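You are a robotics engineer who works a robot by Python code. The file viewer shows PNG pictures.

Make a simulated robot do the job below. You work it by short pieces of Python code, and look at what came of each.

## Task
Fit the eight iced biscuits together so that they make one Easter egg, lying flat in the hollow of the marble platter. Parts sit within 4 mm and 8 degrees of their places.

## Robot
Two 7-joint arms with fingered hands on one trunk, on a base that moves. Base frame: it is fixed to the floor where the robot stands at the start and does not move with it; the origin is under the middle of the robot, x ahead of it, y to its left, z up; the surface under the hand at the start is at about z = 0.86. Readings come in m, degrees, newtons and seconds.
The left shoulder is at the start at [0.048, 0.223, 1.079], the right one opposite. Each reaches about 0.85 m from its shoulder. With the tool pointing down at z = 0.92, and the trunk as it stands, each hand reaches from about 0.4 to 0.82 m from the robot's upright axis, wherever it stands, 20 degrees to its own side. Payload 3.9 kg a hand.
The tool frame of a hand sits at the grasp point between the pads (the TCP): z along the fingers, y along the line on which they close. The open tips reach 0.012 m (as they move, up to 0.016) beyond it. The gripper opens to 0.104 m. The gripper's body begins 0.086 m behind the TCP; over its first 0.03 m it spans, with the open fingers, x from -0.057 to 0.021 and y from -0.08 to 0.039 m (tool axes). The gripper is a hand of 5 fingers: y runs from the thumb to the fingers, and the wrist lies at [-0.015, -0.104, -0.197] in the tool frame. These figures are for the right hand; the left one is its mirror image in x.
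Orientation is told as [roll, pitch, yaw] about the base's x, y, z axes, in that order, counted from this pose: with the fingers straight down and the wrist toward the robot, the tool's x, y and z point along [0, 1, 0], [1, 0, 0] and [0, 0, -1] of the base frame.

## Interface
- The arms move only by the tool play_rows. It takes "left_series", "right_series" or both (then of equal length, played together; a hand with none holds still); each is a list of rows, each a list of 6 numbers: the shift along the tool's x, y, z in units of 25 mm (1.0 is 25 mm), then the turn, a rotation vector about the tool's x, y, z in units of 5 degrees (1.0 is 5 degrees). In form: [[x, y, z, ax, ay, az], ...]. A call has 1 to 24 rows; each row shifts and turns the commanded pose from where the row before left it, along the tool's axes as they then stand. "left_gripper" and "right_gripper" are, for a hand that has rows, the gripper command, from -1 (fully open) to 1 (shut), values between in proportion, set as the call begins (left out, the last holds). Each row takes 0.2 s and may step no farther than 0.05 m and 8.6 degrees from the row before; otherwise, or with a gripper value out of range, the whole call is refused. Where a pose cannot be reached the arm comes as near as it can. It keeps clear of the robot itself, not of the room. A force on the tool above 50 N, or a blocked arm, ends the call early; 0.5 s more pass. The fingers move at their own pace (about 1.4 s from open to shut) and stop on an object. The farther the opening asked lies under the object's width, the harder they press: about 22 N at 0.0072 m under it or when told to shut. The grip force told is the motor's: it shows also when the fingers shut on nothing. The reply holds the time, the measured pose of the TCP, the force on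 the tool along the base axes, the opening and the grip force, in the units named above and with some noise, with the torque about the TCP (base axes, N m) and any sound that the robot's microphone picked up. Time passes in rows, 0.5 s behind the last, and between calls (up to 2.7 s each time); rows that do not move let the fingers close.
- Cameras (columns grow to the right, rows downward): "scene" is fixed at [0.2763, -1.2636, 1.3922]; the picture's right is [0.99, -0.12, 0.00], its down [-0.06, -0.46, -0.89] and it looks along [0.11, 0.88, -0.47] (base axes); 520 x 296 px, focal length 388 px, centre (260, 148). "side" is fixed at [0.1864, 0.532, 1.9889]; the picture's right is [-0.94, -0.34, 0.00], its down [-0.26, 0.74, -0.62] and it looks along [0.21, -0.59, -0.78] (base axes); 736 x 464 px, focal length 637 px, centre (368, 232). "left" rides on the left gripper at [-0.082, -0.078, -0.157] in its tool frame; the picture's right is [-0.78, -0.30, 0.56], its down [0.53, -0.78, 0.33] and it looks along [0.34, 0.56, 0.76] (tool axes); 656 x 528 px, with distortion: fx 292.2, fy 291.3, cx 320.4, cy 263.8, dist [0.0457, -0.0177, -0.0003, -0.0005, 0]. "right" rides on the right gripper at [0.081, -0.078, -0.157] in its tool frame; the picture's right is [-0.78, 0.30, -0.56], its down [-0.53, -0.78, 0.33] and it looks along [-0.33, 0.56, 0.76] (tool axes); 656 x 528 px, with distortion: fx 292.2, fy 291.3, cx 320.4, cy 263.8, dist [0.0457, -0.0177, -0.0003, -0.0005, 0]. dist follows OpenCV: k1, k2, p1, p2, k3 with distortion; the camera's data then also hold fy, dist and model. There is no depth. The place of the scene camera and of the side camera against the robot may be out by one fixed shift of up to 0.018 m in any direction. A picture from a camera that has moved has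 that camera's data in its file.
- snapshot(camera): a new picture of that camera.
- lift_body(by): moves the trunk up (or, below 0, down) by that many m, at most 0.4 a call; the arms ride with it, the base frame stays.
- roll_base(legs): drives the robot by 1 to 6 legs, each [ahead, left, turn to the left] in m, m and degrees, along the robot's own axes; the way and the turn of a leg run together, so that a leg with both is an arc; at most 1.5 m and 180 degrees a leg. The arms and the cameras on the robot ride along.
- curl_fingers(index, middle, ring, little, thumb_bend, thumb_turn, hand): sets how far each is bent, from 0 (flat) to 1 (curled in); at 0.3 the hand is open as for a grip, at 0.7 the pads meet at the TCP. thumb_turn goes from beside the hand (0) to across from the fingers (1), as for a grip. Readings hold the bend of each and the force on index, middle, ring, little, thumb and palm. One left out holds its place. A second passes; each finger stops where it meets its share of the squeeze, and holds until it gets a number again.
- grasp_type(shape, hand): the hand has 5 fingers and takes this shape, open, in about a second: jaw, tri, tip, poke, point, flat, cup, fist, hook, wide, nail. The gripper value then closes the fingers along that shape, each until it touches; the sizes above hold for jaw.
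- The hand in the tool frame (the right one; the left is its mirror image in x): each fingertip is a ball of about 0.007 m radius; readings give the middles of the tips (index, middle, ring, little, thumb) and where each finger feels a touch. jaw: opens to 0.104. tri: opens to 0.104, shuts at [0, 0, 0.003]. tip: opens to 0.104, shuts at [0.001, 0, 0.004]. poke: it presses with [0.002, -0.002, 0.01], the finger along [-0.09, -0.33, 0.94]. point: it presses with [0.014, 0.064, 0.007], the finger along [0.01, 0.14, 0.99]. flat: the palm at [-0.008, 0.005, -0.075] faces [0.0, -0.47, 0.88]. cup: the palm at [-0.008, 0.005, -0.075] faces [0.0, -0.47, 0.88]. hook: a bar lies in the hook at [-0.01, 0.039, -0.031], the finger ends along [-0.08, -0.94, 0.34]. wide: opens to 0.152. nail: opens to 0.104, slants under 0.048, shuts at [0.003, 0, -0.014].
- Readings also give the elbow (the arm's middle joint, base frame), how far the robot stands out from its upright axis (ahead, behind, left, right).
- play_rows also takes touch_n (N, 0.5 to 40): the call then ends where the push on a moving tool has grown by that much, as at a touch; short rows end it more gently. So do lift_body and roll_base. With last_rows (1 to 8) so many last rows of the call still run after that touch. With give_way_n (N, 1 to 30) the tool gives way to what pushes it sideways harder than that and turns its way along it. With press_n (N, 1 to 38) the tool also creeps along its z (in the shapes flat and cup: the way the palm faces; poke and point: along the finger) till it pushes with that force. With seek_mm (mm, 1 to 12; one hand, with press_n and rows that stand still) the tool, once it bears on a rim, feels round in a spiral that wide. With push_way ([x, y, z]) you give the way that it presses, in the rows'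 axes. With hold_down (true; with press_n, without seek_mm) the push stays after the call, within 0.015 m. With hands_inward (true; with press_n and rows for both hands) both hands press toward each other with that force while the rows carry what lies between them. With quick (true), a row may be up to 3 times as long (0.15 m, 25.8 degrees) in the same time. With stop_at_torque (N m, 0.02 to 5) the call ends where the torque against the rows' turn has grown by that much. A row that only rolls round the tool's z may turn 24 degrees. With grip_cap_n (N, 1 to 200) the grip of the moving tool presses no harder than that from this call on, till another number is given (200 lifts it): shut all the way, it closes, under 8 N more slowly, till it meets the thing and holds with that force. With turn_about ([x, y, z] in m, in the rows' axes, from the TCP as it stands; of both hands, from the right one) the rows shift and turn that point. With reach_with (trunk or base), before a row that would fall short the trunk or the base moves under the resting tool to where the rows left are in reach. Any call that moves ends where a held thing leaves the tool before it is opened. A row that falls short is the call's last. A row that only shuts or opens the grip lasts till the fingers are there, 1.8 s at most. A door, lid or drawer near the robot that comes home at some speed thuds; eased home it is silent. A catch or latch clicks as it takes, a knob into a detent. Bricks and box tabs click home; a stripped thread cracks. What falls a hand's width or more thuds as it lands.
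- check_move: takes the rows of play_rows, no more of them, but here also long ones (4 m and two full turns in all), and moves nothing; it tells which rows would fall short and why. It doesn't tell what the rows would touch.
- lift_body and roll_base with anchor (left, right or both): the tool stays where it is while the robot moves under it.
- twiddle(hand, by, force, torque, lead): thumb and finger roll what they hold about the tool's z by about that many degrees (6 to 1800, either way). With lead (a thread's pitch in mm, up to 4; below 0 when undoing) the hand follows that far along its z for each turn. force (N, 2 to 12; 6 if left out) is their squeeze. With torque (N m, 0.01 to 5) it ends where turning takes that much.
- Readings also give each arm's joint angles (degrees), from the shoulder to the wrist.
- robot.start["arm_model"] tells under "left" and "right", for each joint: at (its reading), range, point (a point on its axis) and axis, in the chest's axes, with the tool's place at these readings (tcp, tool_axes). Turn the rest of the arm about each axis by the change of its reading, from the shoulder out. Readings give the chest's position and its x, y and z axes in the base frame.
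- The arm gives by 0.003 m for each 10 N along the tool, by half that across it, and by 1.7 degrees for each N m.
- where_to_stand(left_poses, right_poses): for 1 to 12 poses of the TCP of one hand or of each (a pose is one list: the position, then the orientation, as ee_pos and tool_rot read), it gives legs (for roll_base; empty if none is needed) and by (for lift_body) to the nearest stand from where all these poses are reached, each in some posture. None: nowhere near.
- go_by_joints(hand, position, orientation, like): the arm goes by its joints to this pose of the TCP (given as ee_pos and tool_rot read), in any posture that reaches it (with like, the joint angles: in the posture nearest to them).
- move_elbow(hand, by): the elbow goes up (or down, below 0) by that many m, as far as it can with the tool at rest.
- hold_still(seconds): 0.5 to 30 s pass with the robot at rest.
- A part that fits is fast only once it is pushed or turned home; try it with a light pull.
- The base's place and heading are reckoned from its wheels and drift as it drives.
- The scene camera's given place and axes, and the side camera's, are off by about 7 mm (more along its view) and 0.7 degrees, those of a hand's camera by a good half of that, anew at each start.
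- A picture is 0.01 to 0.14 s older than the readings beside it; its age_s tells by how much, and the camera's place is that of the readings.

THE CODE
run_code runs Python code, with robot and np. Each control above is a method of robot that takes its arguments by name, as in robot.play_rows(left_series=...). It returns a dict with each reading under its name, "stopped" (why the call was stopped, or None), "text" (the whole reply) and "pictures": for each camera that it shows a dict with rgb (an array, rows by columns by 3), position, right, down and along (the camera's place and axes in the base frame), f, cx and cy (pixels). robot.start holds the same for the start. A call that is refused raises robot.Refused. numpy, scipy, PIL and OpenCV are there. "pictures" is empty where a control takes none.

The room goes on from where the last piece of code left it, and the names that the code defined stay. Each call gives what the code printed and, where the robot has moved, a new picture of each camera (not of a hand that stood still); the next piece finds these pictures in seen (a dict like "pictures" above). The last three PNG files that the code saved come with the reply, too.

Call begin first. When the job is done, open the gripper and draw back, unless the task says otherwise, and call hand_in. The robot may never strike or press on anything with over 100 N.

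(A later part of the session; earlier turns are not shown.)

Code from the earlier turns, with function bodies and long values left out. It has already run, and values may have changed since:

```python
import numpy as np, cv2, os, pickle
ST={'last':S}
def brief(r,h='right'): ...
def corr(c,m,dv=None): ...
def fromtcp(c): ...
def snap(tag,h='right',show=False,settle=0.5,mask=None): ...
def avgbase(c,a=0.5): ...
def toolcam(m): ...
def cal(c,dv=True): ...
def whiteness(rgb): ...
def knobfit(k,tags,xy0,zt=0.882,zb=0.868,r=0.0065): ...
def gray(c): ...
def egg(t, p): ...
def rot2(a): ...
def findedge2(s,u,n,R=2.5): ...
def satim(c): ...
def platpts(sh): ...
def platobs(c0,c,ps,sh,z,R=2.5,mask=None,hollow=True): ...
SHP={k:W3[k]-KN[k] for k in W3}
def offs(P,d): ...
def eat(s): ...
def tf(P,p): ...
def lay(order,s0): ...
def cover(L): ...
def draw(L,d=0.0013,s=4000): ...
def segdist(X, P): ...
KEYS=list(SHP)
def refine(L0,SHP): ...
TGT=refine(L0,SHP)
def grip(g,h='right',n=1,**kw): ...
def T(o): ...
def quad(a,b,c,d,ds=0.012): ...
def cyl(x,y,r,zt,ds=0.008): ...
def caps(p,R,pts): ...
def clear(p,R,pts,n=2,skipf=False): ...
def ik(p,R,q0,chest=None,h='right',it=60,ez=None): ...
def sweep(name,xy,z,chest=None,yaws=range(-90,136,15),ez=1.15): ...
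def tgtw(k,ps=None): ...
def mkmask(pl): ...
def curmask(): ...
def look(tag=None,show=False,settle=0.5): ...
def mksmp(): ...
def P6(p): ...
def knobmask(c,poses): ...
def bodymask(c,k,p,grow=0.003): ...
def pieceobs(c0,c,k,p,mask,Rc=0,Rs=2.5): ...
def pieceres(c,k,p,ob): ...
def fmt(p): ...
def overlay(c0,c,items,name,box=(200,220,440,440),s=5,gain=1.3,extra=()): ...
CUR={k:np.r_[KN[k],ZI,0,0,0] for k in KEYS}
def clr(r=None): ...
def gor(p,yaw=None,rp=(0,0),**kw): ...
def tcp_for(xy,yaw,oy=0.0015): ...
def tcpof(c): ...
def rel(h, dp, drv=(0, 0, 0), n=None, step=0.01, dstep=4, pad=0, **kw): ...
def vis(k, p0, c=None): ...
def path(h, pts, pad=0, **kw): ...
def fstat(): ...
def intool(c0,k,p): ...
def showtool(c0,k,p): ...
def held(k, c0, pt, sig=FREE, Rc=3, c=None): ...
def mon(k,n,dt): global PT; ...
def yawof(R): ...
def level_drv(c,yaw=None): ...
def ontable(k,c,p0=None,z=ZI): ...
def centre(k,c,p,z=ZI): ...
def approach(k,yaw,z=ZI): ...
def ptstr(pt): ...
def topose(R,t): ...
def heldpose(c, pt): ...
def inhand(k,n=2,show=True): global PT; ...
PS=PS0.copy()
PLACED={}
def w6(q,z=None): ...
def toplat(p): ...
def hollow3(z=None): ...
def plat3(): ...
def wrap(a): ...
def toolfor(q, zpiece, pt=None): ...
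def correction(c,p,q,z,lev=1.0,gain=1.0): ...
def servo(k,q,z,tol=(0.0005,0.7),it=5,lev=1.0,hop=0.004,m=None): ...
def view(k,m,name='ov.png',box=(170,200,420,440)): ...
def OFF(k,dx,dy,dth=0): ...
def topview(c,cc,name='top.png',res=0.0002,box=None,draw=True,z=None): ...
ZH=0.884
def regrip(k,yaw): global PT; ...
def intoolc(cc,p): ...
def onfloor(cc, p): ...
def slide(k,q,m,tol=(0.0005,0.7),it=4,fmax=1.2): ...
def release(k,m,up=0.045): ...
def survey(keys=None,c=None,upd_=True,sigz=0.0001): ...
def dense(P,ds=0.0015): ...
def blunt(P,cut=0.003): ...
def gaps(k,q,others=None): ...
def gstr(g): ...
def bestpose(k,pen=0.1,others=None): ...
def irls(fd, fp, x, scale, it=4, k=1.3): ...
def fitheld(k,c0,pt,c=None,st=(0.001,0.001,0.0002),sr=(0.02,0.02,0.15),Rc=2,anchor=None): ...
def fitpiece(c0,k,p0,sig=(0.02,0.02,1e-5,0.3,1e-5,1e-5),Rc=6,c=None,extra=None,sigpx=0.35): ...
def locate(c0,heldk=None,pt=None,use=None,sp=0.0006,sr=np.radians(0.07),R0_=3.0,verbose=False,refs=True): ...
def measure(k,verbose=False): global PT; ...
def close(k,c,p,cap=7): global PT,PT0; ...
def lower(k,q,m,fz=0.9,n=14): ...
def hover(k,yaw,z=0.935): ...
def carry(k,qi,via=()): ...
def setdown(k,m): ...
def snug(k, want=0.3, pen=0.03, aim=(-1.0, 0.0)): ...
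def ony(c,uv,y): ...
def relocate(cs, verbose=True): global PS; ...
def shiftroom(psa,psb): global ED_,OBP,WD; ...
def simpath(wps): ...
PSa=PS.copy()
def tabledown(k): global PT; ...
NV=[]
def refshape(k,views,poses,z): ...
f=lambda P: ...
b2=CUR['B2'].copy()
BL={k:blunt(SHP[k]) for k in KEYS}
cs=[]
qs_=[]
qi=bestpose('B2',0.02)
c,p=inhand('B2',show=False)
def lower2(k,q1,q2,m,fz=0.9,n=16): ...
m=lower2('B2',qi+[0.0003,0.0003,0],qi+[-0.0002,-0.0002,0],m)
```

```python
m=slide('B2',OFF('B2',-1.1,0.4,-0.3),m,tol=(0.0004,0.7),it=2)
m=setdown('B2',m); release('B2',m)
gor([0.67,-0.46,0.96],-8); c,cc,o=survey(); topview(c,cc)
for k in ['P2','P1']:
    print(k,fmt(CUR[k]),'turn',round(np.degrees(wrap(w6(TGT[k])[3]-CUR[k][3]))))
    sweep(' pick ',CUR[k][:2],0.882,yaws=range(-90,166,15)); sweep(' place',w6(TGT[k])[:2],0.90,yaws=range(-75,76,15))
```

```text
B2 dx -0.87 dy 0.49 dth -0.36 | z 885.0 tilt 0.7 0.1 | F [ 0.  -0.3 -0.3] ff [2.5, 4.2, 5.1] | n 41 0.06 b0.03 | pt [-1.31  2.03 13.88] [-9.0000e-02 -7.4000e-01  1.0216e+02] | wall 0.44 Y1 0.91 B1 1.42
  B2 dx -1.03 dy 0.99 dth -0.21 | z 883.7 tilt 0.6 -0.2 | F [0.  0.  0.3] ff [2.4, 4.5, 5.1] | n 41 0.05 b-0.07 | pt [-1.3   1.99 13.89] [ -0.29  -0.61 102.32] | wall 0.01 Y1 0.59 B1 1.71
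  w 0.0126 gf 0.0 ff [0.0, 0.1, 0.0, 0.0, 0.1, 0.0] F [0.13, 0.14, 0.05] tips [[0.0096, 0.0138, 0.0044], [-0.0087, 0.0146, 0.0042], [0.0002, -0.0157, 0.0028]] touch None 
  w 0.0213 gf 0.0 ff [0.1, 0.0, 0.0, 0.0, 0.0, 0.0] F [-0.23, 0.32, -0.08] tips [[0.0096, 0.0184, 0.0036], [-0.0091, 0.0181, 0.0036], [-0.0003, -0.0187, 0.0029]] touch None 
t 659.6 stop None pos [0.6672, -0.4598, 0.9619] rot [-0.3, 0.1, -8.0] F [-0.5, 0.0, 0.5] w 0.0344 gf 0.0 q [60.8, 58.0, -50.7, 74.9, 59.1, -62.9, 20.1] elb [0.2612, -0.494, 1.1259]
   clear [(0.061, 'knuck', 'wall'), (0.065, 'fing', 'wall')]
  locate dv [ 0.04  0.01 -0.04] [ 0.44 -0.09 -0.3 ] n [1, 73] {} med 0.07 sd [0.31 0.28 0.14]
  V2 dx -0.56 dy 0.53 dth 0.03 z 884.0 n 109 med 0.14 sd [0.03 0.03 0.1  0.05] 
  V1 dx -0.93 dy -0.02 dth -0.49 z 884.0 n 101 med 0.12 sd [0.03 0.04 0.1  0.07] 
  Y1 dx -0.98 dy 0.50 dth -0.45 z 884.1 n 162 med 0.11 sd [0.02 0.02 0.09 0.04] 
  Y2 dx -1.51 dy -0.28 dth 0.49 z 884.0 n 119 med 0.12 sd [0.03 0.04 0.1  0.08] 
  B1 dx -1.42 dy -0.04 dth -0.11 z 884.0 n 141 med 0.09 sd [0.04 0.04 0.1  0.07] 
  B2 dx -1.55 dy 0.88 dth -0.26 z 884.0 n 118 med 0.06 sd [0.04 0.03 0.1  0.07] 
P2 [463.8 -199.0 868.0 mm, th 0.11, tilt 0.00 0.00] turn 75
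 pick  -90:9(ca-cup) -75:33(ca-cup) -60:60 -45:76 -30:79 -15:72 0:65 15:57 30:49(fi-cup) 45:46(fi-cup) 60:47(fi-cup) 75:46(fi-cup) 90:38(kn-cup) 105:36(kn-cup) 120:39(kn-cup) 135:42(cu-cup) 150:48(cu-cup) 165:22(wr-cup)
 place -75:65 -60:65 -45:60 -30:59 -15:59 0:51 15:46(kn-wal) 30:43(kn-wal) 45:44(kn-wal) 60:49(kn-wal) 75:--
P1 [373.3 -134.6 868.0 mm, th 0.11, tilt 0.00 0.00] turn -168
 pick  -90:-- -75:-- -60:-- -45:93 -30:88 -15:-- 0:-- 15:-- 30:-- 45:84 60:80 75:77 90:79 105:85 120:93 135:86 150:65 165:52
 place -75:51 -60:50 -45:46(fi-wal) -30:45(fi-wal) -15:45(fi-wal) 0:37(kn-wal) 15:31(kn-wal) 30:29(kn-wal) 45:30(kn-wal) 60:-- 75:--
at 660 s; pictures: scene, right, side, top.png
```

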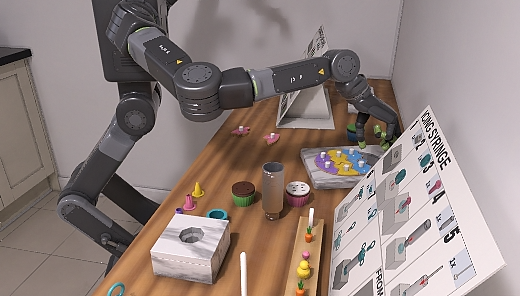

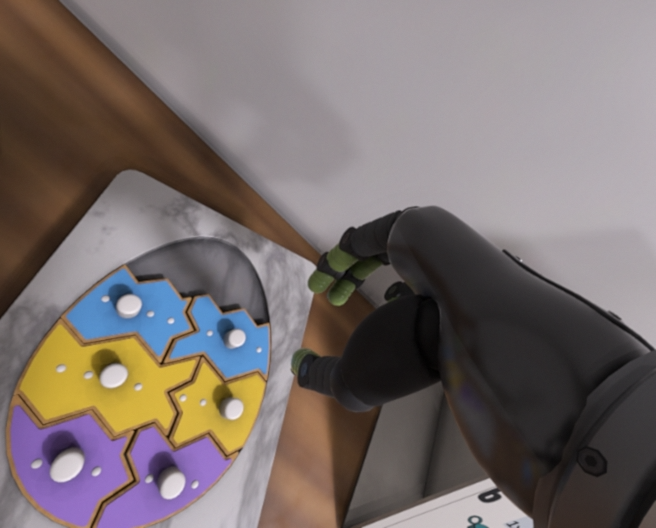

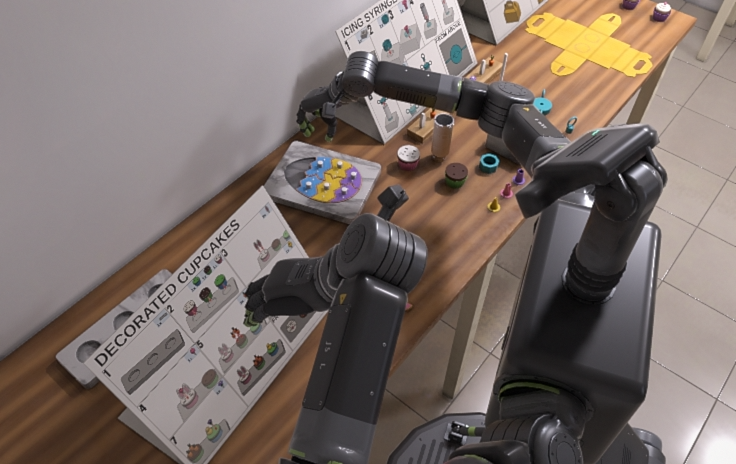

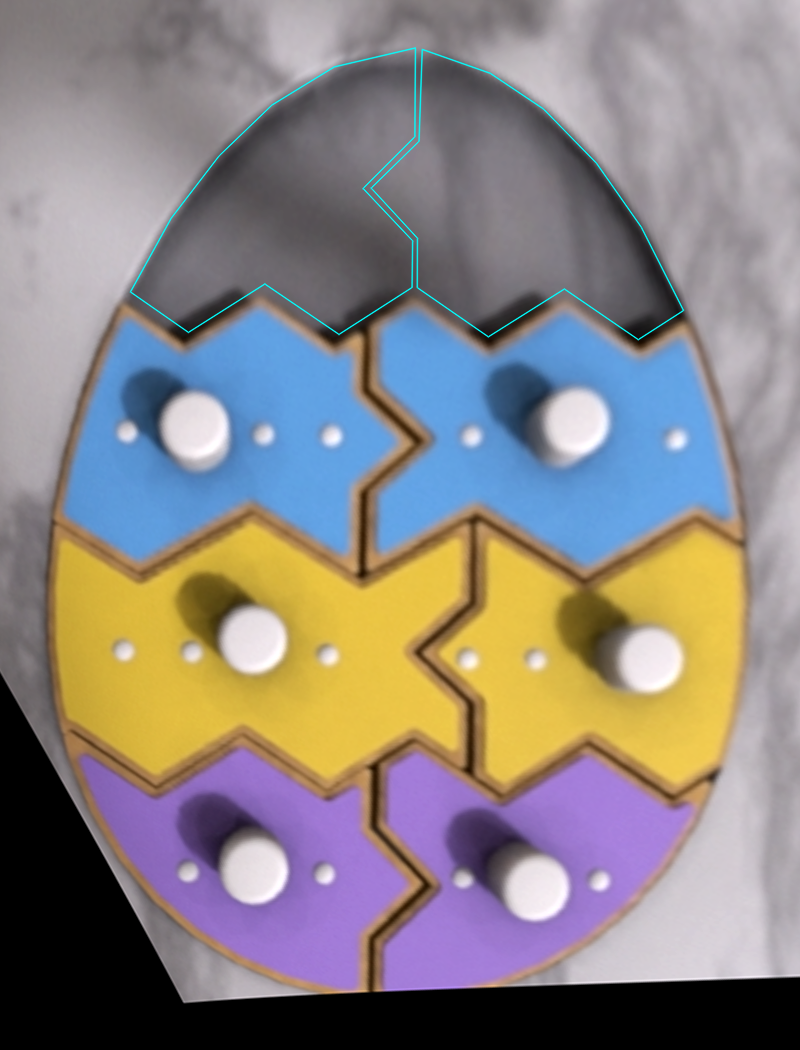

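```python
brief(ST['last'])
for yaw in (-60,-45):
    t=tcp_for(CUR['P2'][:2],yaw)
    print('yaw',yaw)
    simpath([([0.56,-0.38,1.0],-25),([*t,0.99],yaw),([*t,0.935],yaw),([*t,0.875],yaw)])
print(TGT['P2'],TGT['P1'])
```

```text
t 660.1 stop None pos [0.6673, -0.4597, 0.962] rot [-0.3, 0.1, -8.0] F [0.4, -0.5, 0.1] w 0.0344 gf 0.0 q [60.8, 57.9, -50.7, 74.8, 59.1, -62.9, 20.1] elb [0.2612, -0.494, 1.1259]
yaw -60
[ 0.56 -0.38  1.  ] -25 err 0.0000 [ 56.  68. -50. 112.  48. -84.  62.] [(0.078, 'knuck', 'wall'), (0.081, 'fing', 'wall'), (0.094, 'curl', 'wall'), (0.102, 'knuck', 'syrsign'), (0.105, 'curl', 'syrsign')]
[ 0.4630283  -0.19770989  0.99      ] -60 err 0.0000 [  95.   39.  -99.  126.   68. -114.  144.] [(0.098, 'thumb', 'cupsign'), (0.099, 'cam', 'cupsign'), (0.102, 'elbow', 'tube'), (0.104, 'fing', 'cupsign'), (0.115, 'knuck', 'cupsign')]
[ 0.4630283  -0.19770989  0.935     ] -60 err 0.0001 [  89.   38. -104.  125.   60. -110.  146.] [(0.081, 'thumb', 'cupsign'), (0.084, 'cam', 'cupsign'), (0.097, 'fing', 'cupsign'), (0.099, 'hand', 'cupsign'), (0.102, 'knuck', 'cupsign')]
[ 0.4630283  -0.19770989  0.875     ] -60 err 0.0001 [  83.   36. -109.  121.   53. -105.  148.] [(0.058, 'cam', 'cupsign'), (0.067, 'thumb', 'cupsign'), (0.077, 'hand', 'cupsign'), (0.093, 'knuck', 'cupsign'), (0.096, 'fing', 'cupsign')]
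yaw -45
[ 0.56 -0.38  1.  ] -25 err 0.0000 [ 56.  68. -50. 112.  48. -84.  62.] [(0.078, 'knuck', 'wall'), (0.081, 'fing', 'wall'), (0.094, 'curl', 'wall'), (0.102, 'knuck', 'syrsign'), (0.105, 'curl', 'syrsign')]
[ 0.46271764 -0.19794826  0.99      ] -45 err 0.0000 [  87.   44.  -90.  132.   57. -114.  126.] [(0.098, 'fing', 'cupsign'), (0.1, 'elbow', 'tube'), (0.105, 'thumb', 'cupsign'), (0.108, 'knuck', 'cupsign'), (0.115, 'cam', 'cupsign')]
[ 0.46271764 -0.19794826  0.935     ] -45 err 0.0001 [  81.   44.  -95.  130.   48. -110.  128.] [(0.088, 'thumb', 'cupsign'), (0.091, 'fing', 'cupsign'), (0.095, 'knuck', 'cupsign'), (0.104, 'hand', 'cupsign'), (0.113, 'cam', 'cupsign')]
[ 0.46271764 -0.19794826  0.875     ] -45 err 0.0000 [  75.   42. -101.  125.   40. -104.  130.] [(0.074, 'thumb', 'cupsign'), (0.084, 'hand', 'cupsign'), (0.085, 'cam', 'cupsign'), (0.086, 'knuck', 'cupsign'), (0.09, 'fing', 'cupsign')]
[0.06339405 0.02335883 1.33026806] [ 0.06330863 -0.02120774  3.36968178]
at 660 s; pictures: none, as the robot has not moved
```

```python
qi=bestpose('P2',0.1)
pw=OFF('P2',0,0,0); print(pw)
x,y,th=PS; c_,s_=np.cos(th),np.sin(th)
for k in ('P2','P1'):
    w=np.array([x+c_*TGT[k][0]-s_*TGT[k][1], y+s_*TGT[k][0]+c_*TGT[k][1]]); print(k,w)
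    for yaw in (-30,0,15,30):
        simpath([([*w,0.96],yaw),([*w,0.89],yaw)])
```

```text
best P2 [-0.79 -0.43 -0.75] wall 1.14 B1 1.35 B2 1.32
[0.06339405 0.02335883 1.33026806]
P2 [ 0.70320029 -0.3781074 ]
[ 0.70320029 -0.3781074   0.96      ] -30 err 0.0000 [ 65.  44. -55.  75.  38. -78.  54.] [(0.059, 'fing', 'wall'), (0.061, 'knuck', 'wall'), (0.078, 'curl', 'wall'), (0.096, 'cam', 'cupsign'), (0.097, 'hand', 'wall')]
[ 0.70320029 -0.3781074   0.89      ] -30 err 0.0001 [ 59.  43. -57.  71.  35. -70.  56.] [(0.059, 'fing', 'wall'), (0.063, 'knuck', 'wall'), (0.085, 'curl', 'wall'), (0.095, 'elbow', 'tube'), (0.096, 'cam', 'cupsign')]
[ 0.70320029 -0.3781074   0.96      ] 0 err 0.0000 [ 64.  49. -53.  72.  58. -64.  18.] [(0.051, 'knuck', 'wall'), (0.06, 'fing', 'wall'), (0.067, 'curl', 'wall'), (0.088, 'hand', 'wall'), (0.103, 'elbow', 'tube')]
[ 0.70320029 -0.3781074   0.89      ] 0 err 0.0001 [ 58.  47. -54.  68.  56. -55.  17.] [(0.051, 'knuck', 'wall'), (0.06, 'fing', 'wall'), (0.067, 'curl', 'wall'), (0.088, 'hand', 'wall'), (0.093, 'elbow', 'tube')]
[ 0.70320029 -0.3781074   0.96      ] 15 err 0.0000 [ 65.  48. -51.  66.  70. -62.  -5.] [(0.046, 'knuck', 'wall'), (0.06, 'curl', 'wall'), (0.063, 'fing', 'wall'), (0.081, 'hand', 'wall'), (0.104, 'elbow', 'tube')]
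[ 0.70320029 -0.3781074   0.89      ] 15 err 0.0000 [ 59.  46. -52.  62.  69. -54.  -8.] [(0.046, 'knuck', 'wall'), (0.06, 'curl', 'wall'), (0.063, 'fing', 'wall'), (0.081, 'hand', 'wall'), (0.094, 'elbow', 'tube')]
[ 0.70320029 -0.3781074   0.96      ] 30 err 0.0000 [ 66.  46. -50.  58.  81. -66. -28.] [(0.043, 'knuck', 'wall'), (0.055, 'curl', 'wall'), (0.064, 'fing', 'wall'), (0.073, 'hand', 'wall'), (0.104, 'hand', 'syrsign')]
[ 0.70320029 -0.3781074   0.89      ] 30 err 0.0000 [ 61.  43. -50.  53.  81. -59. -33.] [(0.043, 'knuck', 'wall'), (0.055, 'curl', 'wall'), (0.07, 'fing', 'wall'), (0.073, 'hand', 'wall'), (0.097, 'elbow', 'tube')]
P1 [ 0.70214178 -0.42266148]
[ 0.70214178 -0.42266148  0.96      ] -30 err 0.0000 [ 65.  47. -54.  71.  41. -74.  49.] [(0.045, 'fing', 'wall'), (0.048, 'knuck', 'wall'), (0.071, 'curl', 'wall'), (0.083, 'hand', 'wall'), (0.102, 'hand', 'syrsign')]
[ 0.70214178 -0.42266148  0.89      ] -30 err 0.0001 [ 59.  45. -56.  67.  38. -66.  51.] [(0.045, 'fing', 'wall'), (0.048, 'knuck', 'wall'), (0.071, 'curl', 'wall'), (0.083, 'hand', 'wall'), (0.094, 'elbow', 'tube')]
[ 0.70214178 -0.42266148  0.96      ] 0 err 0.0001 [ 64.  51. -52.  67.  62. -62.  10.] [(0.037, 'knuck', 'wall'), (0.045, 'fing', 'wall'), (0.052, 'curl', 'wall'), (0.073, 'hand', 'wall'), (0.1, 'hand', 'syrsign')]
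[ 0.70214178 -0.42266148  0.89      ] 0 err 0.0001 [ 58.  48. -53.  63.  61. -54.   9.] [(0.037, 'knuck', 'wall'), (0.045, 'fing', 'wall'), (0.052, 'curl', 'wall'), (0.073, 'hand', 'wall'), (0.094, 'elbow', 'tube')]
[ 0.70214178 -0.42266148  0.96      ] 15 err 0.0000 [ 65.  49. -50.  60.  74. -62. -14.] [(0.031, 'knuck', 'wall'), (0.045, 'curl', 'wall'), (0.049, 'fing', 'wall'), (0.066, 'hand', 'wall'), (0.099, 'hand', 'syrsign')]
[ 0.70214178 -0.42266148  0.89      ] 15 err 0.0000 [ 59.  47. -50.  56.  74. -54. -17.] [(0.031, 'knuck', 'wall'), (0.045, 'curl', 'wall'), (0.049, 'fing', 'wall'), (0.066, 'hand', 'wall'), (0.091, 'fore', 'tube')]
[ 0.70214178 -0.42266148  0.96      ] 30 err 0.0000 [ 68.  46. -48.  50.  83. -67. -37.] [(0.029, 'knuck', 'wall'), (0.041, 'curl', 'wall'), (0.055, 'fing', 'wall'), (0.058, 'hand', 'wall'), (0.094, 'wrist', 'wall')]
[ 0.70214178 -0.42266148  0.89      ] 30 err 0.0000 [ 62.  43. -48.  44.  85. -61. -43.] [(0.029, 'knuck', 'wall'), (0.041, 'curl', 'wall'), (0.055, 'fing', 'wall'), (0.058, 'hand', 'wall'), (0.072, 'wrist', 'syrsign')]
at 660 s; pictures: none, as the robot has not moved
```

```python
k='P2'; yaw=-50
gor([0.56,-0.38,1.0],-25,step=0.025)
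hover(k,yaw)
c=look(); p=CUR[k].copy(); p,inf=fitpiece(c,k,p); print(fmt(p),inf['n'],inf['med'])
overlay(c,cal(c),[(k,p,(0,255,0),0)],'ov.png',gain=1.1)
```

```text
t 662.0 stop None pos [0.5606, -0.3813, 0.9997] rot [0.2, -0.2, -24.7] F [0.3, 0.1, -0.8] w 0.0344 gf 0.1 q [57.5, 68.7, -51.1, 112.6, 48.8, -83.5, 62.6] elb [0.213, -0.5227, 1.1431]
   clear [(0.145, 'cam', 'cupsign'), (0.152, 'elbow', 'tube')]
t 664.8 stop None pos [0.4632, -0.1989, 0.9803] rot [-0.2, 0.0, -50.0] F [0.5, -0.4, -0.2] w 0.0344 gf 0.2 q [87.2, 42.1, -91.2, 129.6, 58.7, -115.5, 131.6] elb [0.3522, -0.4313, 1.1858]
   clear [(0.099, 'fing', 'cupsign'), (0.1, 'thumb', 'cupsign')]
t 666.0 stop None pos [0.463, -0.196, 0.933] rot [-0.2, 0.0, -50.0] F [1.1, 0.0, 0.0] w 0.0344 gf 0.0 q [87.7, 40.6, -102.5, 127.7, 54.1, -107.8, 136.6] elb [0.3584, -0.4204, 1.1895]
   clear [(0.083, 'thumb', 'cupsign'), (0.091, 'fing', 'cupsign')]
[463.3 -198.2 868.0 mm, th 0.23, tilt 0.00 -0.00] 93 0.08397347860158112
at 667 s; pictures: scene, right, side, ov.png
```

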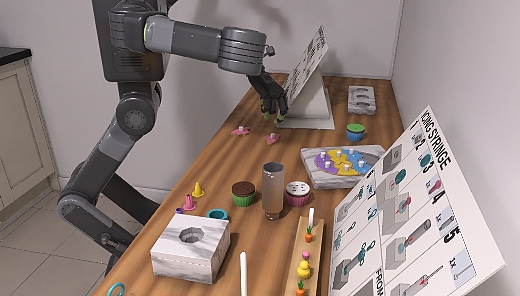

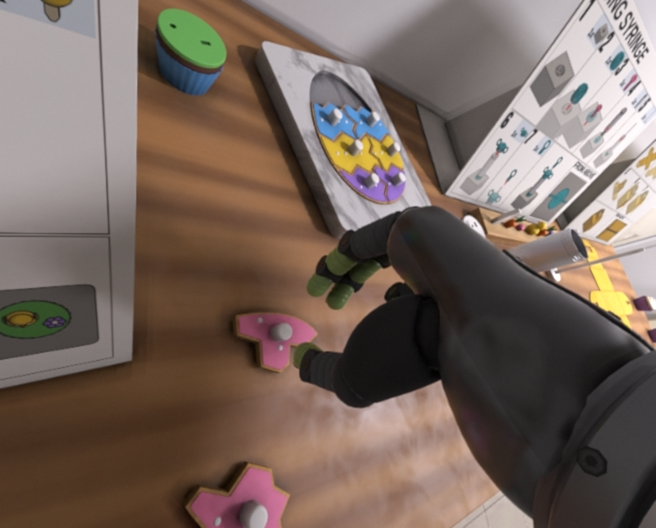

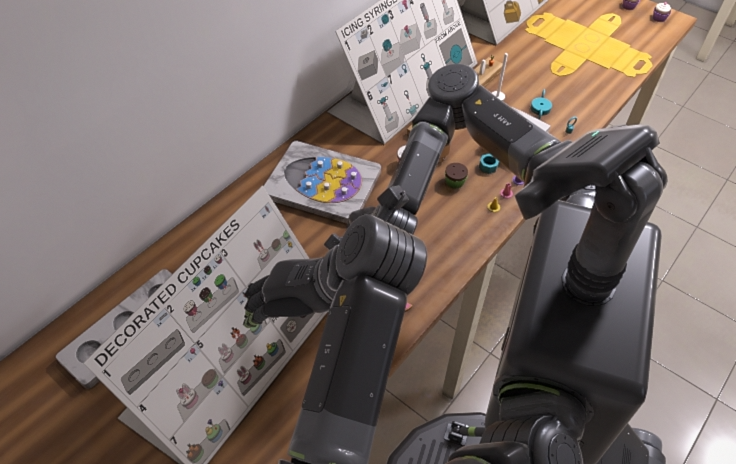

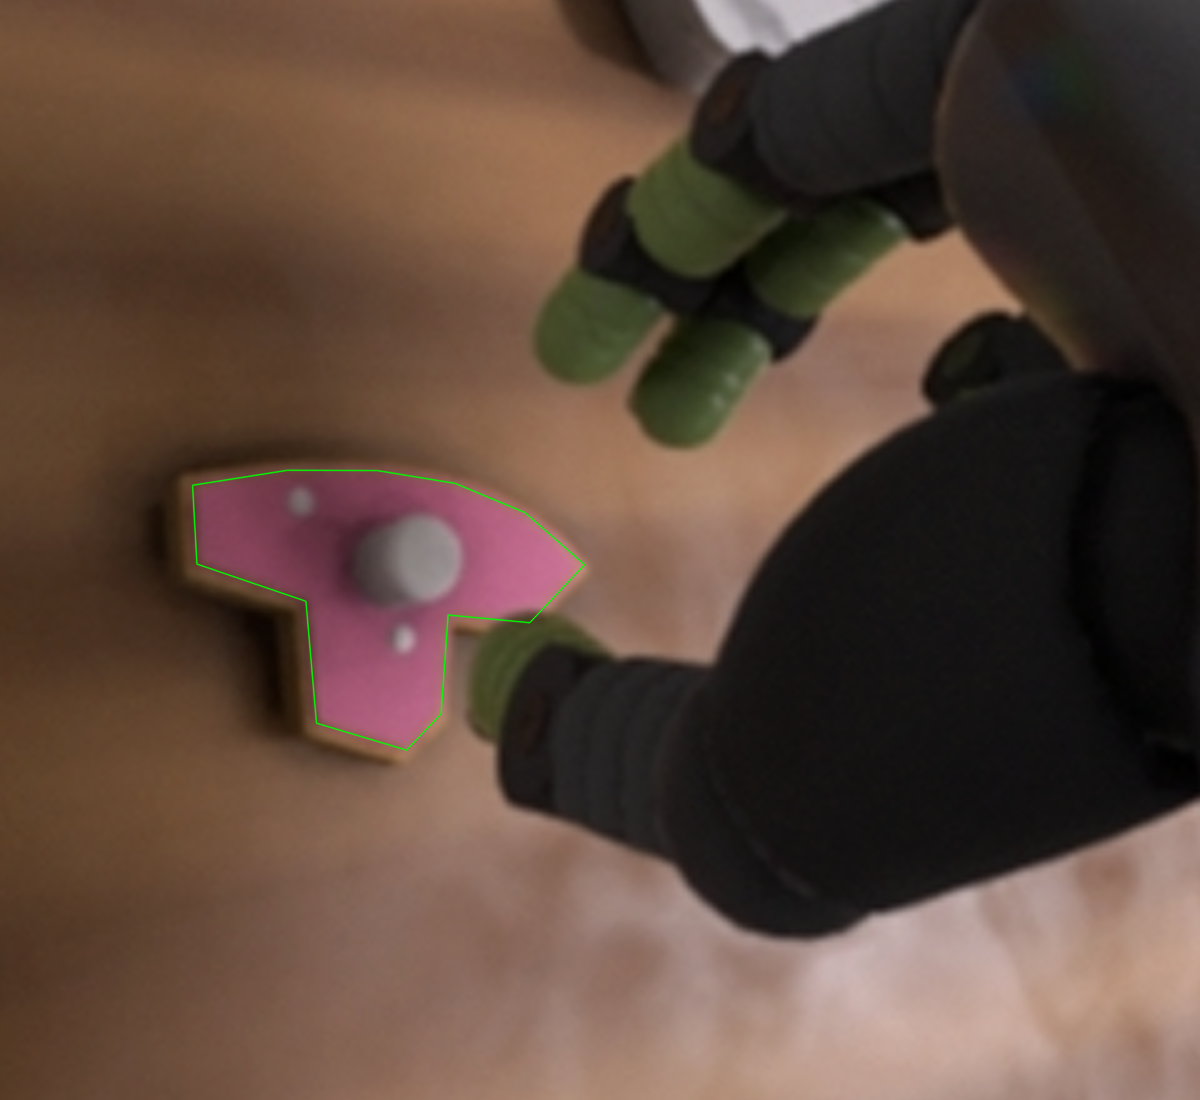

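```python
c,p=approach(k,yaw)
overlay(c,cal(c),[(k,p,(0,255,0),0)],'ov.png',gain=1.1)
```

```text
seen [463.2 -198.2 868.0 mm, th 0.18, tilt -0.00 -0.00] 93 0.1
  in tool [-0.31  1.3  34.35] rpy [ 0.12 -0.15 50.44]
  in tool [-1.16  1.06 14.97] rpy [-0.32  0.44 50.31]
  in tool [-0.8   1.52 15.29] rpy [-0.36  0.37 50.26]
clear [(0.072, 'thumb', 'cupsign'), (0.08, 'cam', 'cupsign')]
  w 0.0291 gf 0.1 ff [0.0, 0.1, 0.1, 0.0, 0.0, 0.1] F [0.46, -0.32, 0.13] tips [[0.0094, 0.0222, 0.0038], [-0.0091, 0.0219, 0.0038], [0.0004, -0.0222, 0.0031]] touch None
at 673 s; pictures: scene, right, side, ov.png
```

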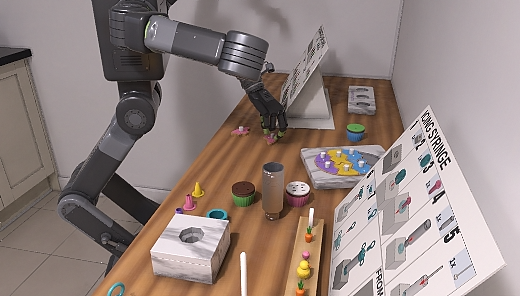

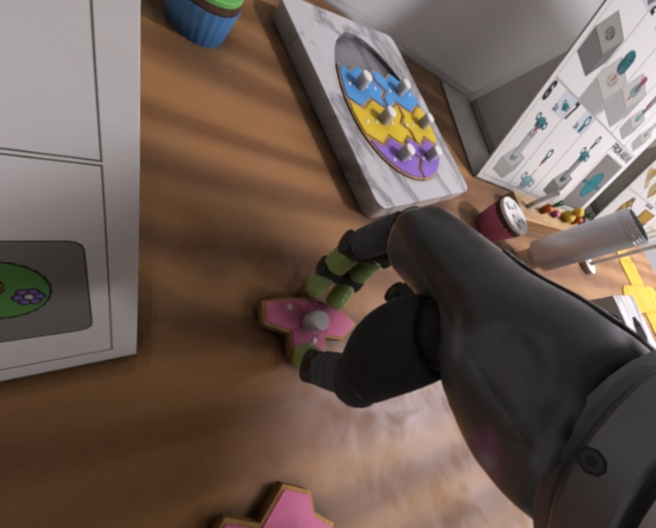

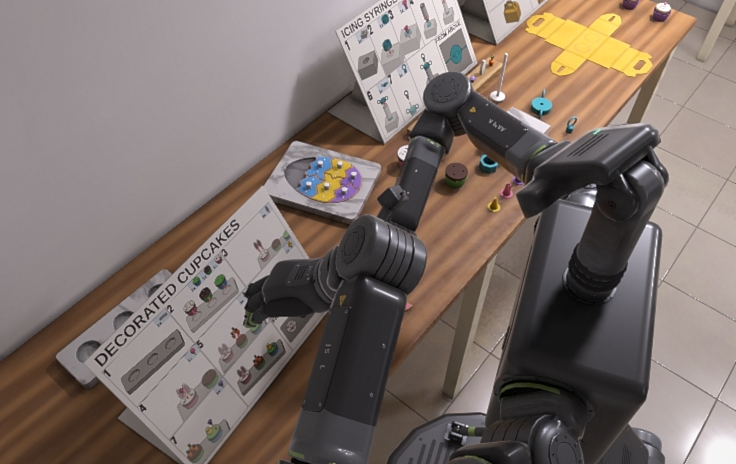

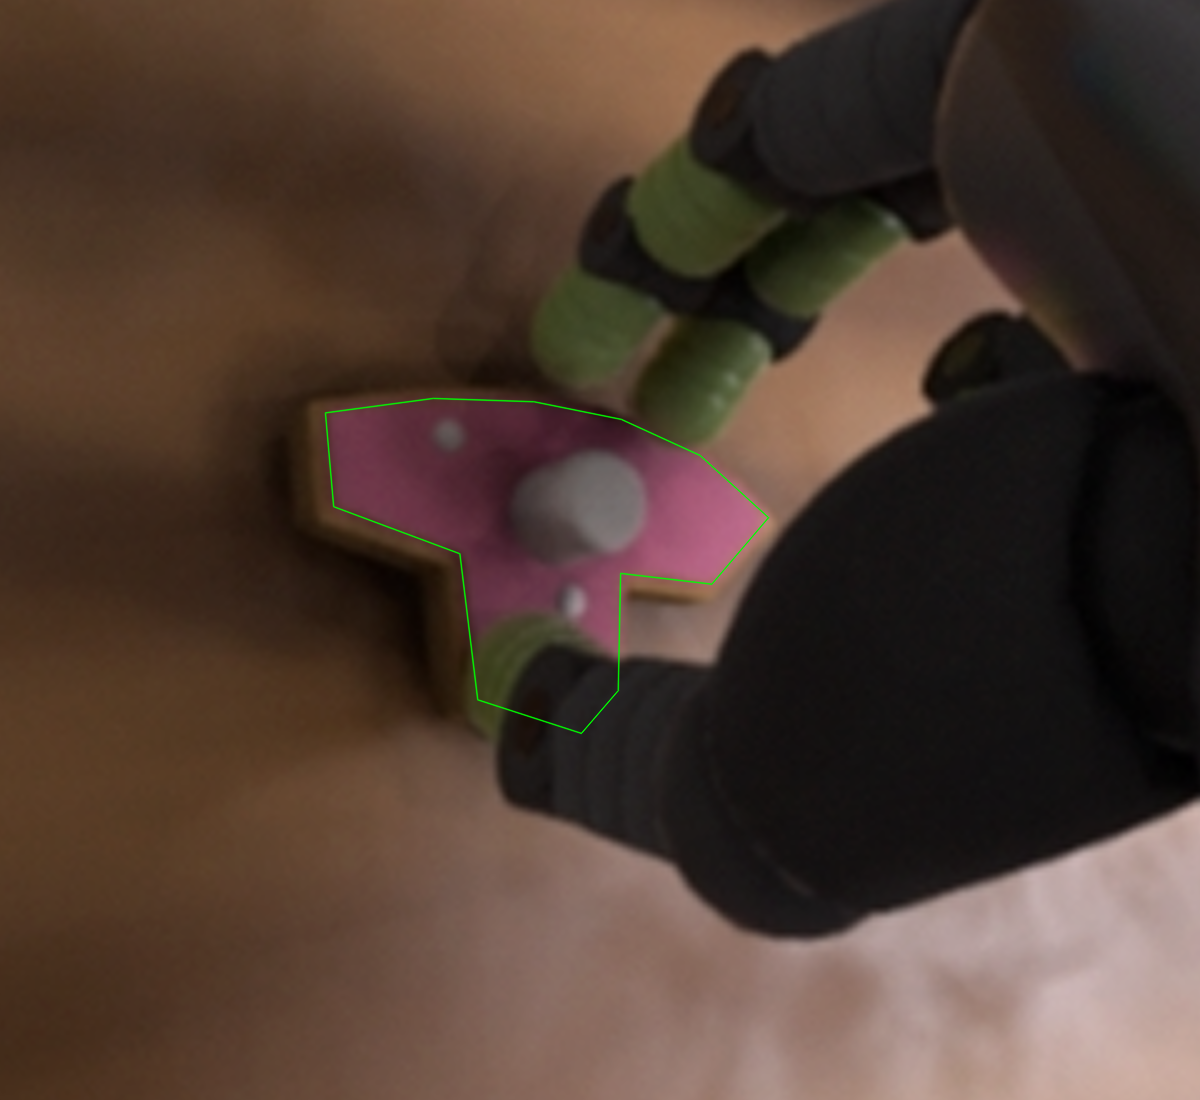

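```python
c,p=close(k,c,p)
rel('right',(0,0,0.008),n=3)
c,p=inhand(k)
```

```text
w 0.0067 gf 5.1 ff [2.0, 3.1, 0.1, 0.1, 4.4, 0.0] F [-0.03, -0.19, 0.13] tips [[0.0079, 0.0077, 0.0046], [-0.0091, 0.0071, 0.0039], [0.0, -0.0138, 0.0031]] touch [[0.0039, 0.0041, 0.0039], [-0.0048, 0.0043, 0.0043], None, None, [-0.0002, -0.0078, 0.0018]] 
on table [462.7 -198.4 868.0 mm, th -6.19, tilt 0.00 0.00] 49 0.1
  pt [-0.89 -0.14 15.4 ] [-0.39  0.34 43.9 ]
  held [-0.84 -0.29 15.41] [ 0.29  0.98 43.21] 49 0.14 [0.14 0.12 0.19 0.83 0.9  0.39] [2.1, 3.0, 0.1, 0.0, 4.3, 0.0]
  held [-0.86 -0.26 15.39] [ 0.17  1.16 43.16] 49 0.08 [0.14 0.12 0.19 0.82 0.9  0.39] [2.2, 3.0, 0.0, 0.0, 4.3, 0.1]
  at [463.4 -198.9 874.5 mm, th -6.86, tilt 0.71 0.60]
at 680 s; pictures: scene, right, side, ov.png
```

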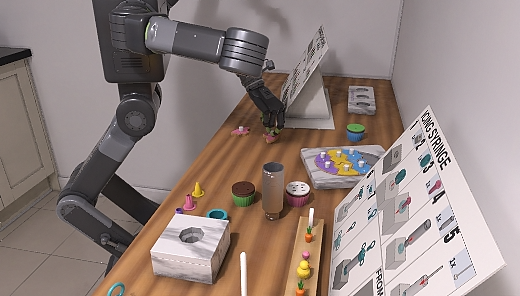

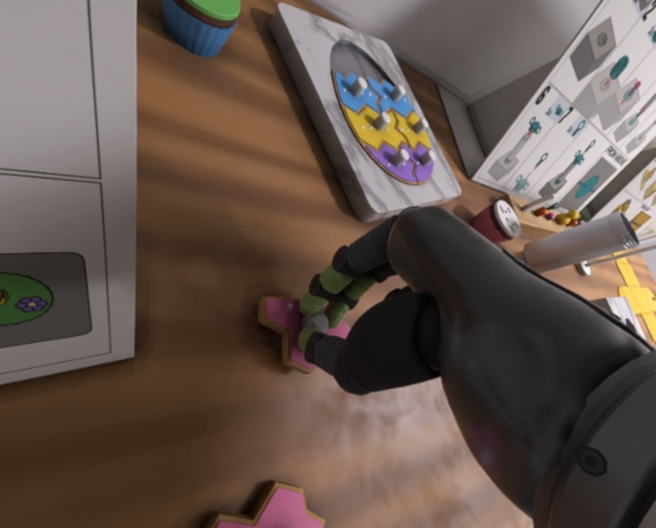

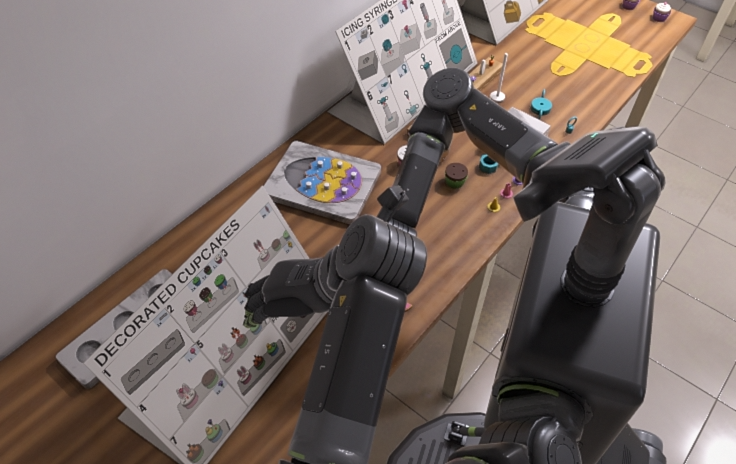

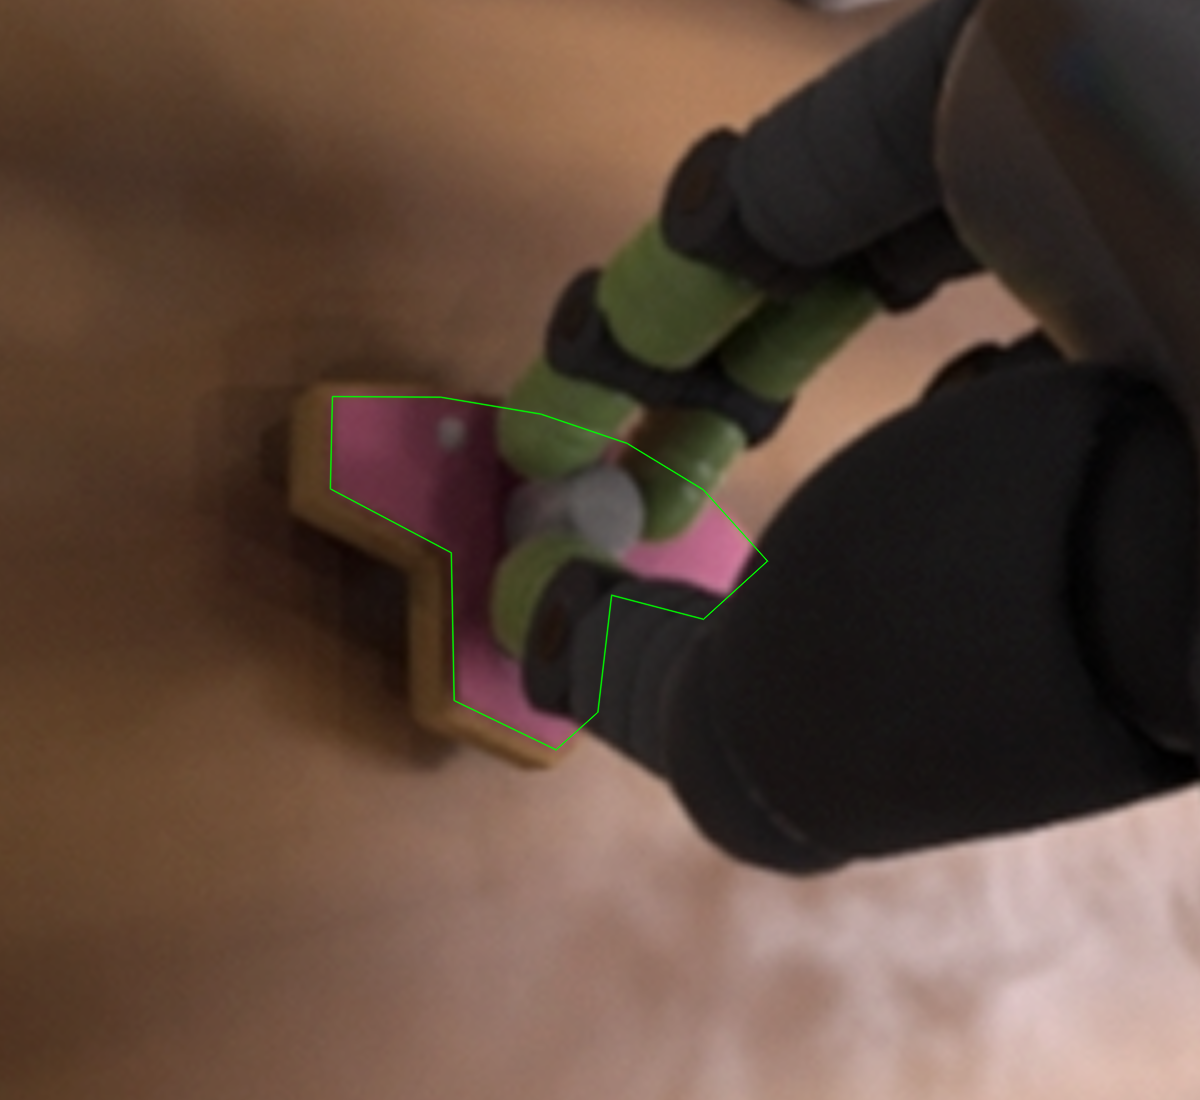

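```python
qi=bestpose(k,0.1); qs=snug(k,0.25,aim=(-1.3,1.5))
print(toolfor(qi,0.918))
simpath([([0.463,-0.199,0.95],-50),([0.56,-0.36,0.97],-15),([0.703,-0.378,0.96],32),([0.703,-0.378,0.90],32)])
m=carry(k,qi,via=[([0.56,-0.36,0.97],-15)])
view(k,m)
```

```text
best P2 [-0.79 -0.43 -0.75] wall 1.14 B1 1.35 B2 1.32
snug P2 [-1.42  1.28  0.1 ] wall 0.24 B1 1.84 B2 1.07
(array([ 0.70219743, -0.37764742,  0.93340333]), np.float64(31.03469333462655))
[ 0.463 -0.199  0.95 ] -50 err 0.0001 [  95.   41. -106.  129.   59. -105.  137.] [(0.077, 'thumb', 'cupsign'), (0.087, 'cam', 'cupsign'), (0.089, 'hand', 'cupsign'), (0.092, 'knuck', 'cupsign'), (0.093, 'fing', 'cupsign')]
[ 0.56 -0.36  0.97] -15 err 0.0000 [ 103.   71. -111.  113.   55.  -61.   68.] [(0.099, 'thumb', 'cupsign'), (0.1, 'cam', 'cupsign'), (0.108, 'fing', 'cupsign'), (0.109, 'knuck', 'cupsign'), (0.111, 'hand', 'cupsign')]
[ 0.703 -0.378  0.96 ] 32 err 0.0000 [  91.   50. -100.   56.  116.  -49.  -35.] [(0.043, 'knuck', 'wall'), (0.055, 'curl', 'wall'), (0.071, 'fing', 'wall'), (0.072, 'hand', 'wall'), (0.105, 'wrist', 'wall')]
[ 0.703 -0.378  0.9  ] 32 err 0.0001 [ 84.  48. -99.  52. 118. -44. -40.] [(0.043, 'knuck', 'wall'), (0.055, 'curl', 'wall'), (0.071, 'fing', 'wall'), (0.072, 'hand', 'wall'), (0.098, 'fing', 'green')]
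to [ 0.7022 -0.3776  0.9334] 31.0
t 683.7 stop None pos [0.5592, -0.3614, 0.9706] rot [0.0, 0.2, -15.1] F [0.7, -0.6, -0.5] w 0.0066 gf 5.1 q [100.2, 71.2, -109.0, 112.8, 54.3, -61.8, 68.3] elb [0.2195, -0.5292, 1.226]
   clear [(0.141, 'cam', 'cupsign'), (0.157, 'curl', 'white')]
t 686.0 stop None pos [0.7025, -0.3757, 0.9585] rot [0.0, 0.1, 30.8] F [0.2, 0.8, -0.1] w 0.0066 gf 4.7 q [87.6, 49.8, -95.8, 57.3, 111.2, -48.7, -31.5] elb [0.3222, -0.4604, 1.2014]
   clear [(0.045, 'knuck', 'wall'), (0.056, 'curl', 'wall')]
t 687.5 stop None pos [0.7025, -0.3769, 0.9336] rot [0.1, 0.1, 31.3] F [0.1, 0.7, -0.6] w 0.0066 gf 5.0 q [85.5, 49.6, -94.9, 56.4, 111.7, -47.8, -33.5] elb [0.3224, -0.4601, 1.1834]
   clear [(0.044, 'knuck', 'wall'), (0.056, 'curl', 'wall')]
  locate dv [-0.02  0.04 -0.02] [-0.29 -0.65 -0.03] n [2, 56] {'V2': 85, 'V1': 20, 'Y1': 160, 'Y2': 64, 'B1': 140, 'B2': 118} med 0.09 sd [0.22 0.21 0.13]
  P2 dx -0.56 dy -1.58 dth -0.44 | z 918.7 tilt -0.2 0.8 | F [-0.2 -0.   0. ] ff [2.3, 3.0, 4.1] | n 49 0.10 b0.34 | pt [-0.9  -0.47 15.37] [ 0.65  0.35 43.26] | wall 0.75 B1 0.96 B2 0.84
at 688 s; pictures: scene, right, side, ov.png
```

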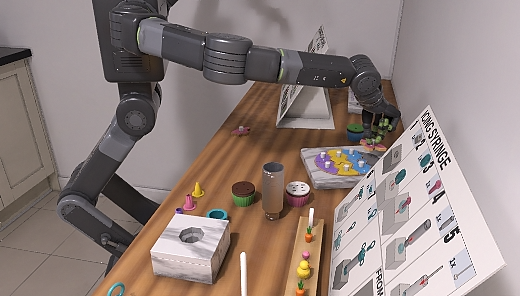

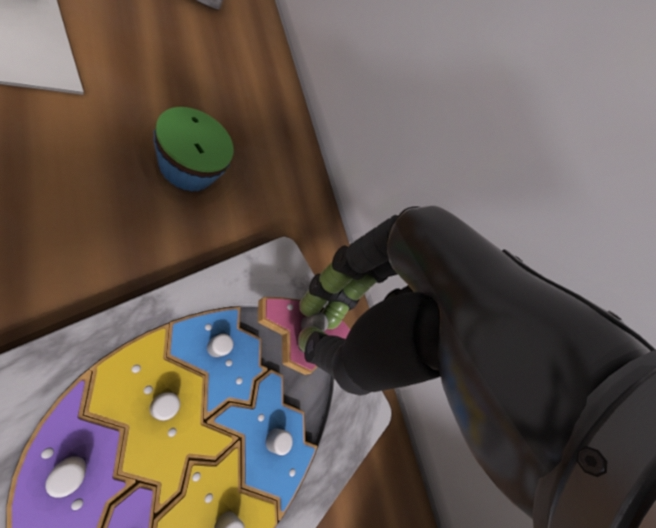

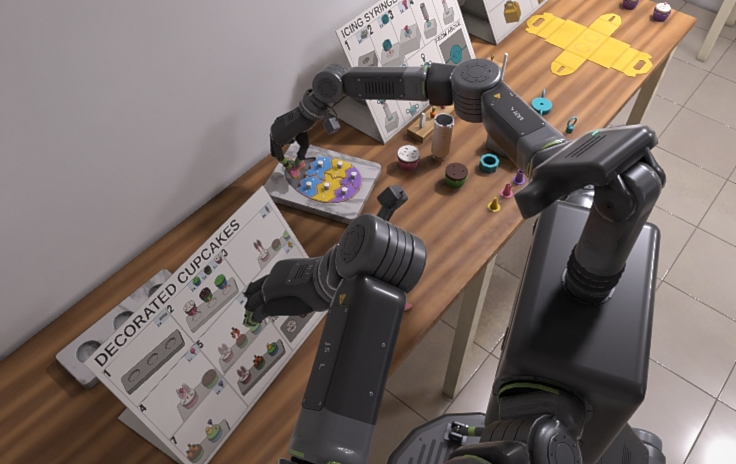

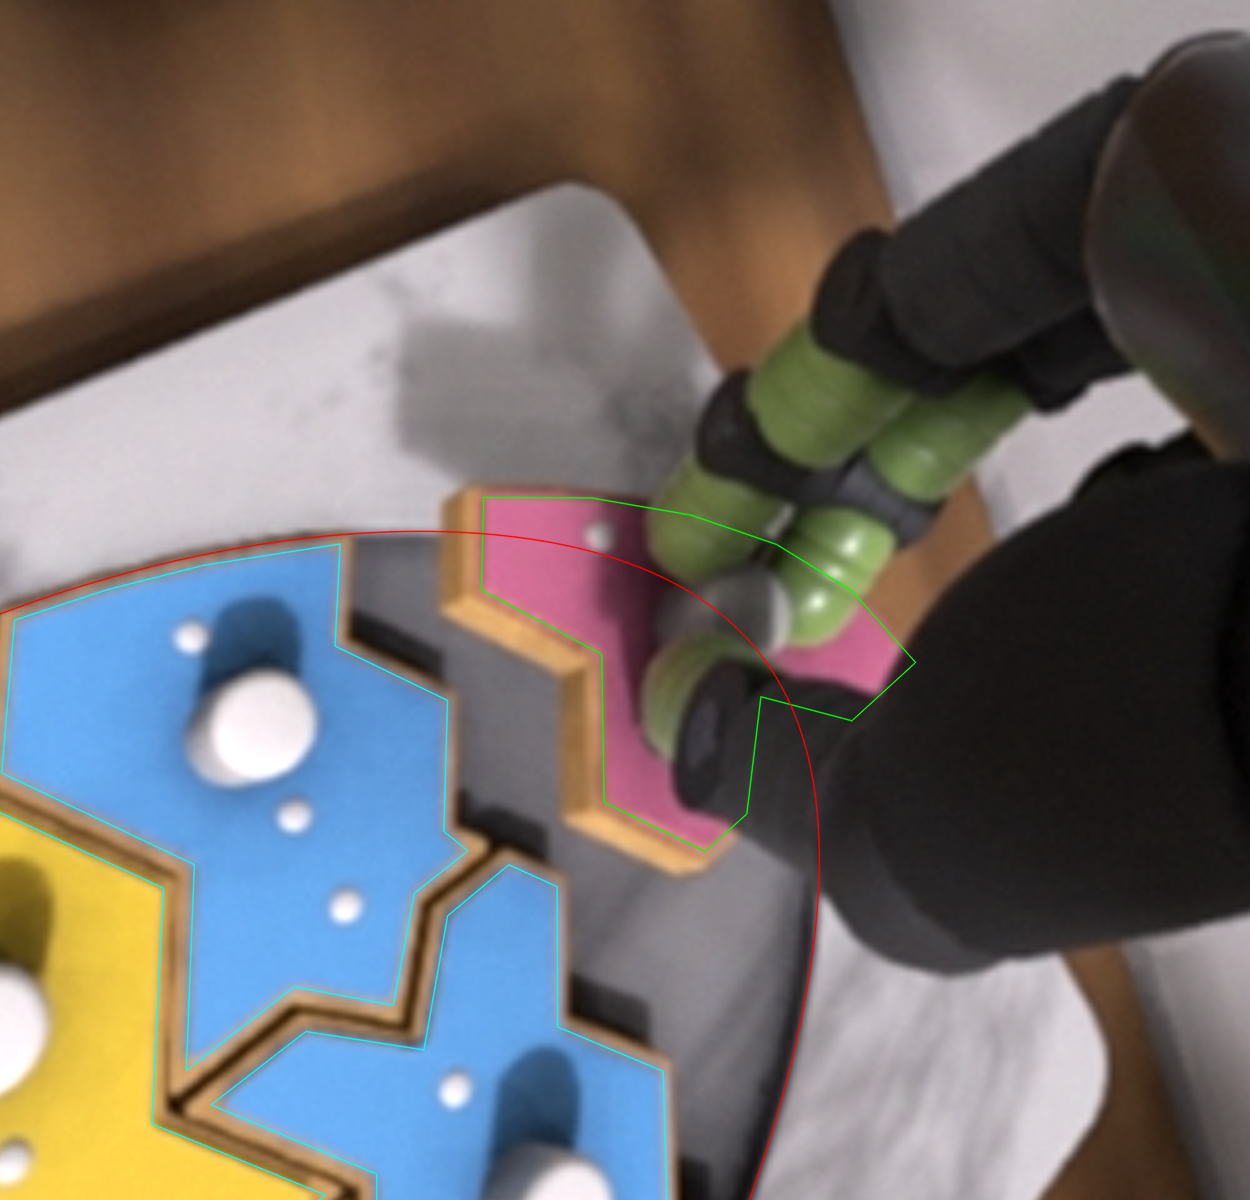

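```python
m=servo(k,qi,0.8955,lev=0.7,m=m,tol=(0.0004,0.5),it=4)
view(k,m); print(clr())
```

```text
P2 dx -1.37 dy -0.12 dth -0.50 | z 895.4 tilt -0.3 0.8 | F [-0.4 -0.2 -0.4] ff [2.1, 3.0, 4.2] | n 49 0.09 b0.30 | pt [-0.9  -0.44 15.37] [ 0.59  0.43 43.21] | wall 1.26 B1 1.11 B2 0.98
  P2 dx -0.79 dy -0.98 dth -0.96 | z 895.7 tilt -0.3 0.9 | F [ 0.4  0.5 -0.2] ff [2.3, 3.0, 4.2] | n 49 0.11 b0.30 | pt [-0.92 -0.42 15.37] [ 0.55  0.47 43.25] | wall 1.19 B1 1.03 B2 1.10
  P2 dx -0.94 dy 0.23 dth -0.94 | z 895.8 tilt -0.2 0.9 | F [ 0.2 -0.2 -0.4] ff [2.3, 2.9, 4.3] | n 49 0.09 b0.29 | pt [-0.9  -0.42 15.37] [ 0.59  0.43 43.26] | wall 0.62 B1 1.57 B2 1.65
  P2 dx -0.53 dy -0.15 dth -0.45 | z 895.6 tilt -0.2 0.9 | F [-0.2 -0.3 -0.5] ff [2.0, 3.1, 4.1] | n 49 0.09 b0.30 | pt [-0.91 -0.43 15.36] [ 0.62  0.42 43.25] | wall 0.77 B1 1.81 B2 1.66
[(0.044, 'knuck', 'wall'), (0.055, 'curl', 'wall')]
at 695 s; pictures: scene, right, side, ov.png
```

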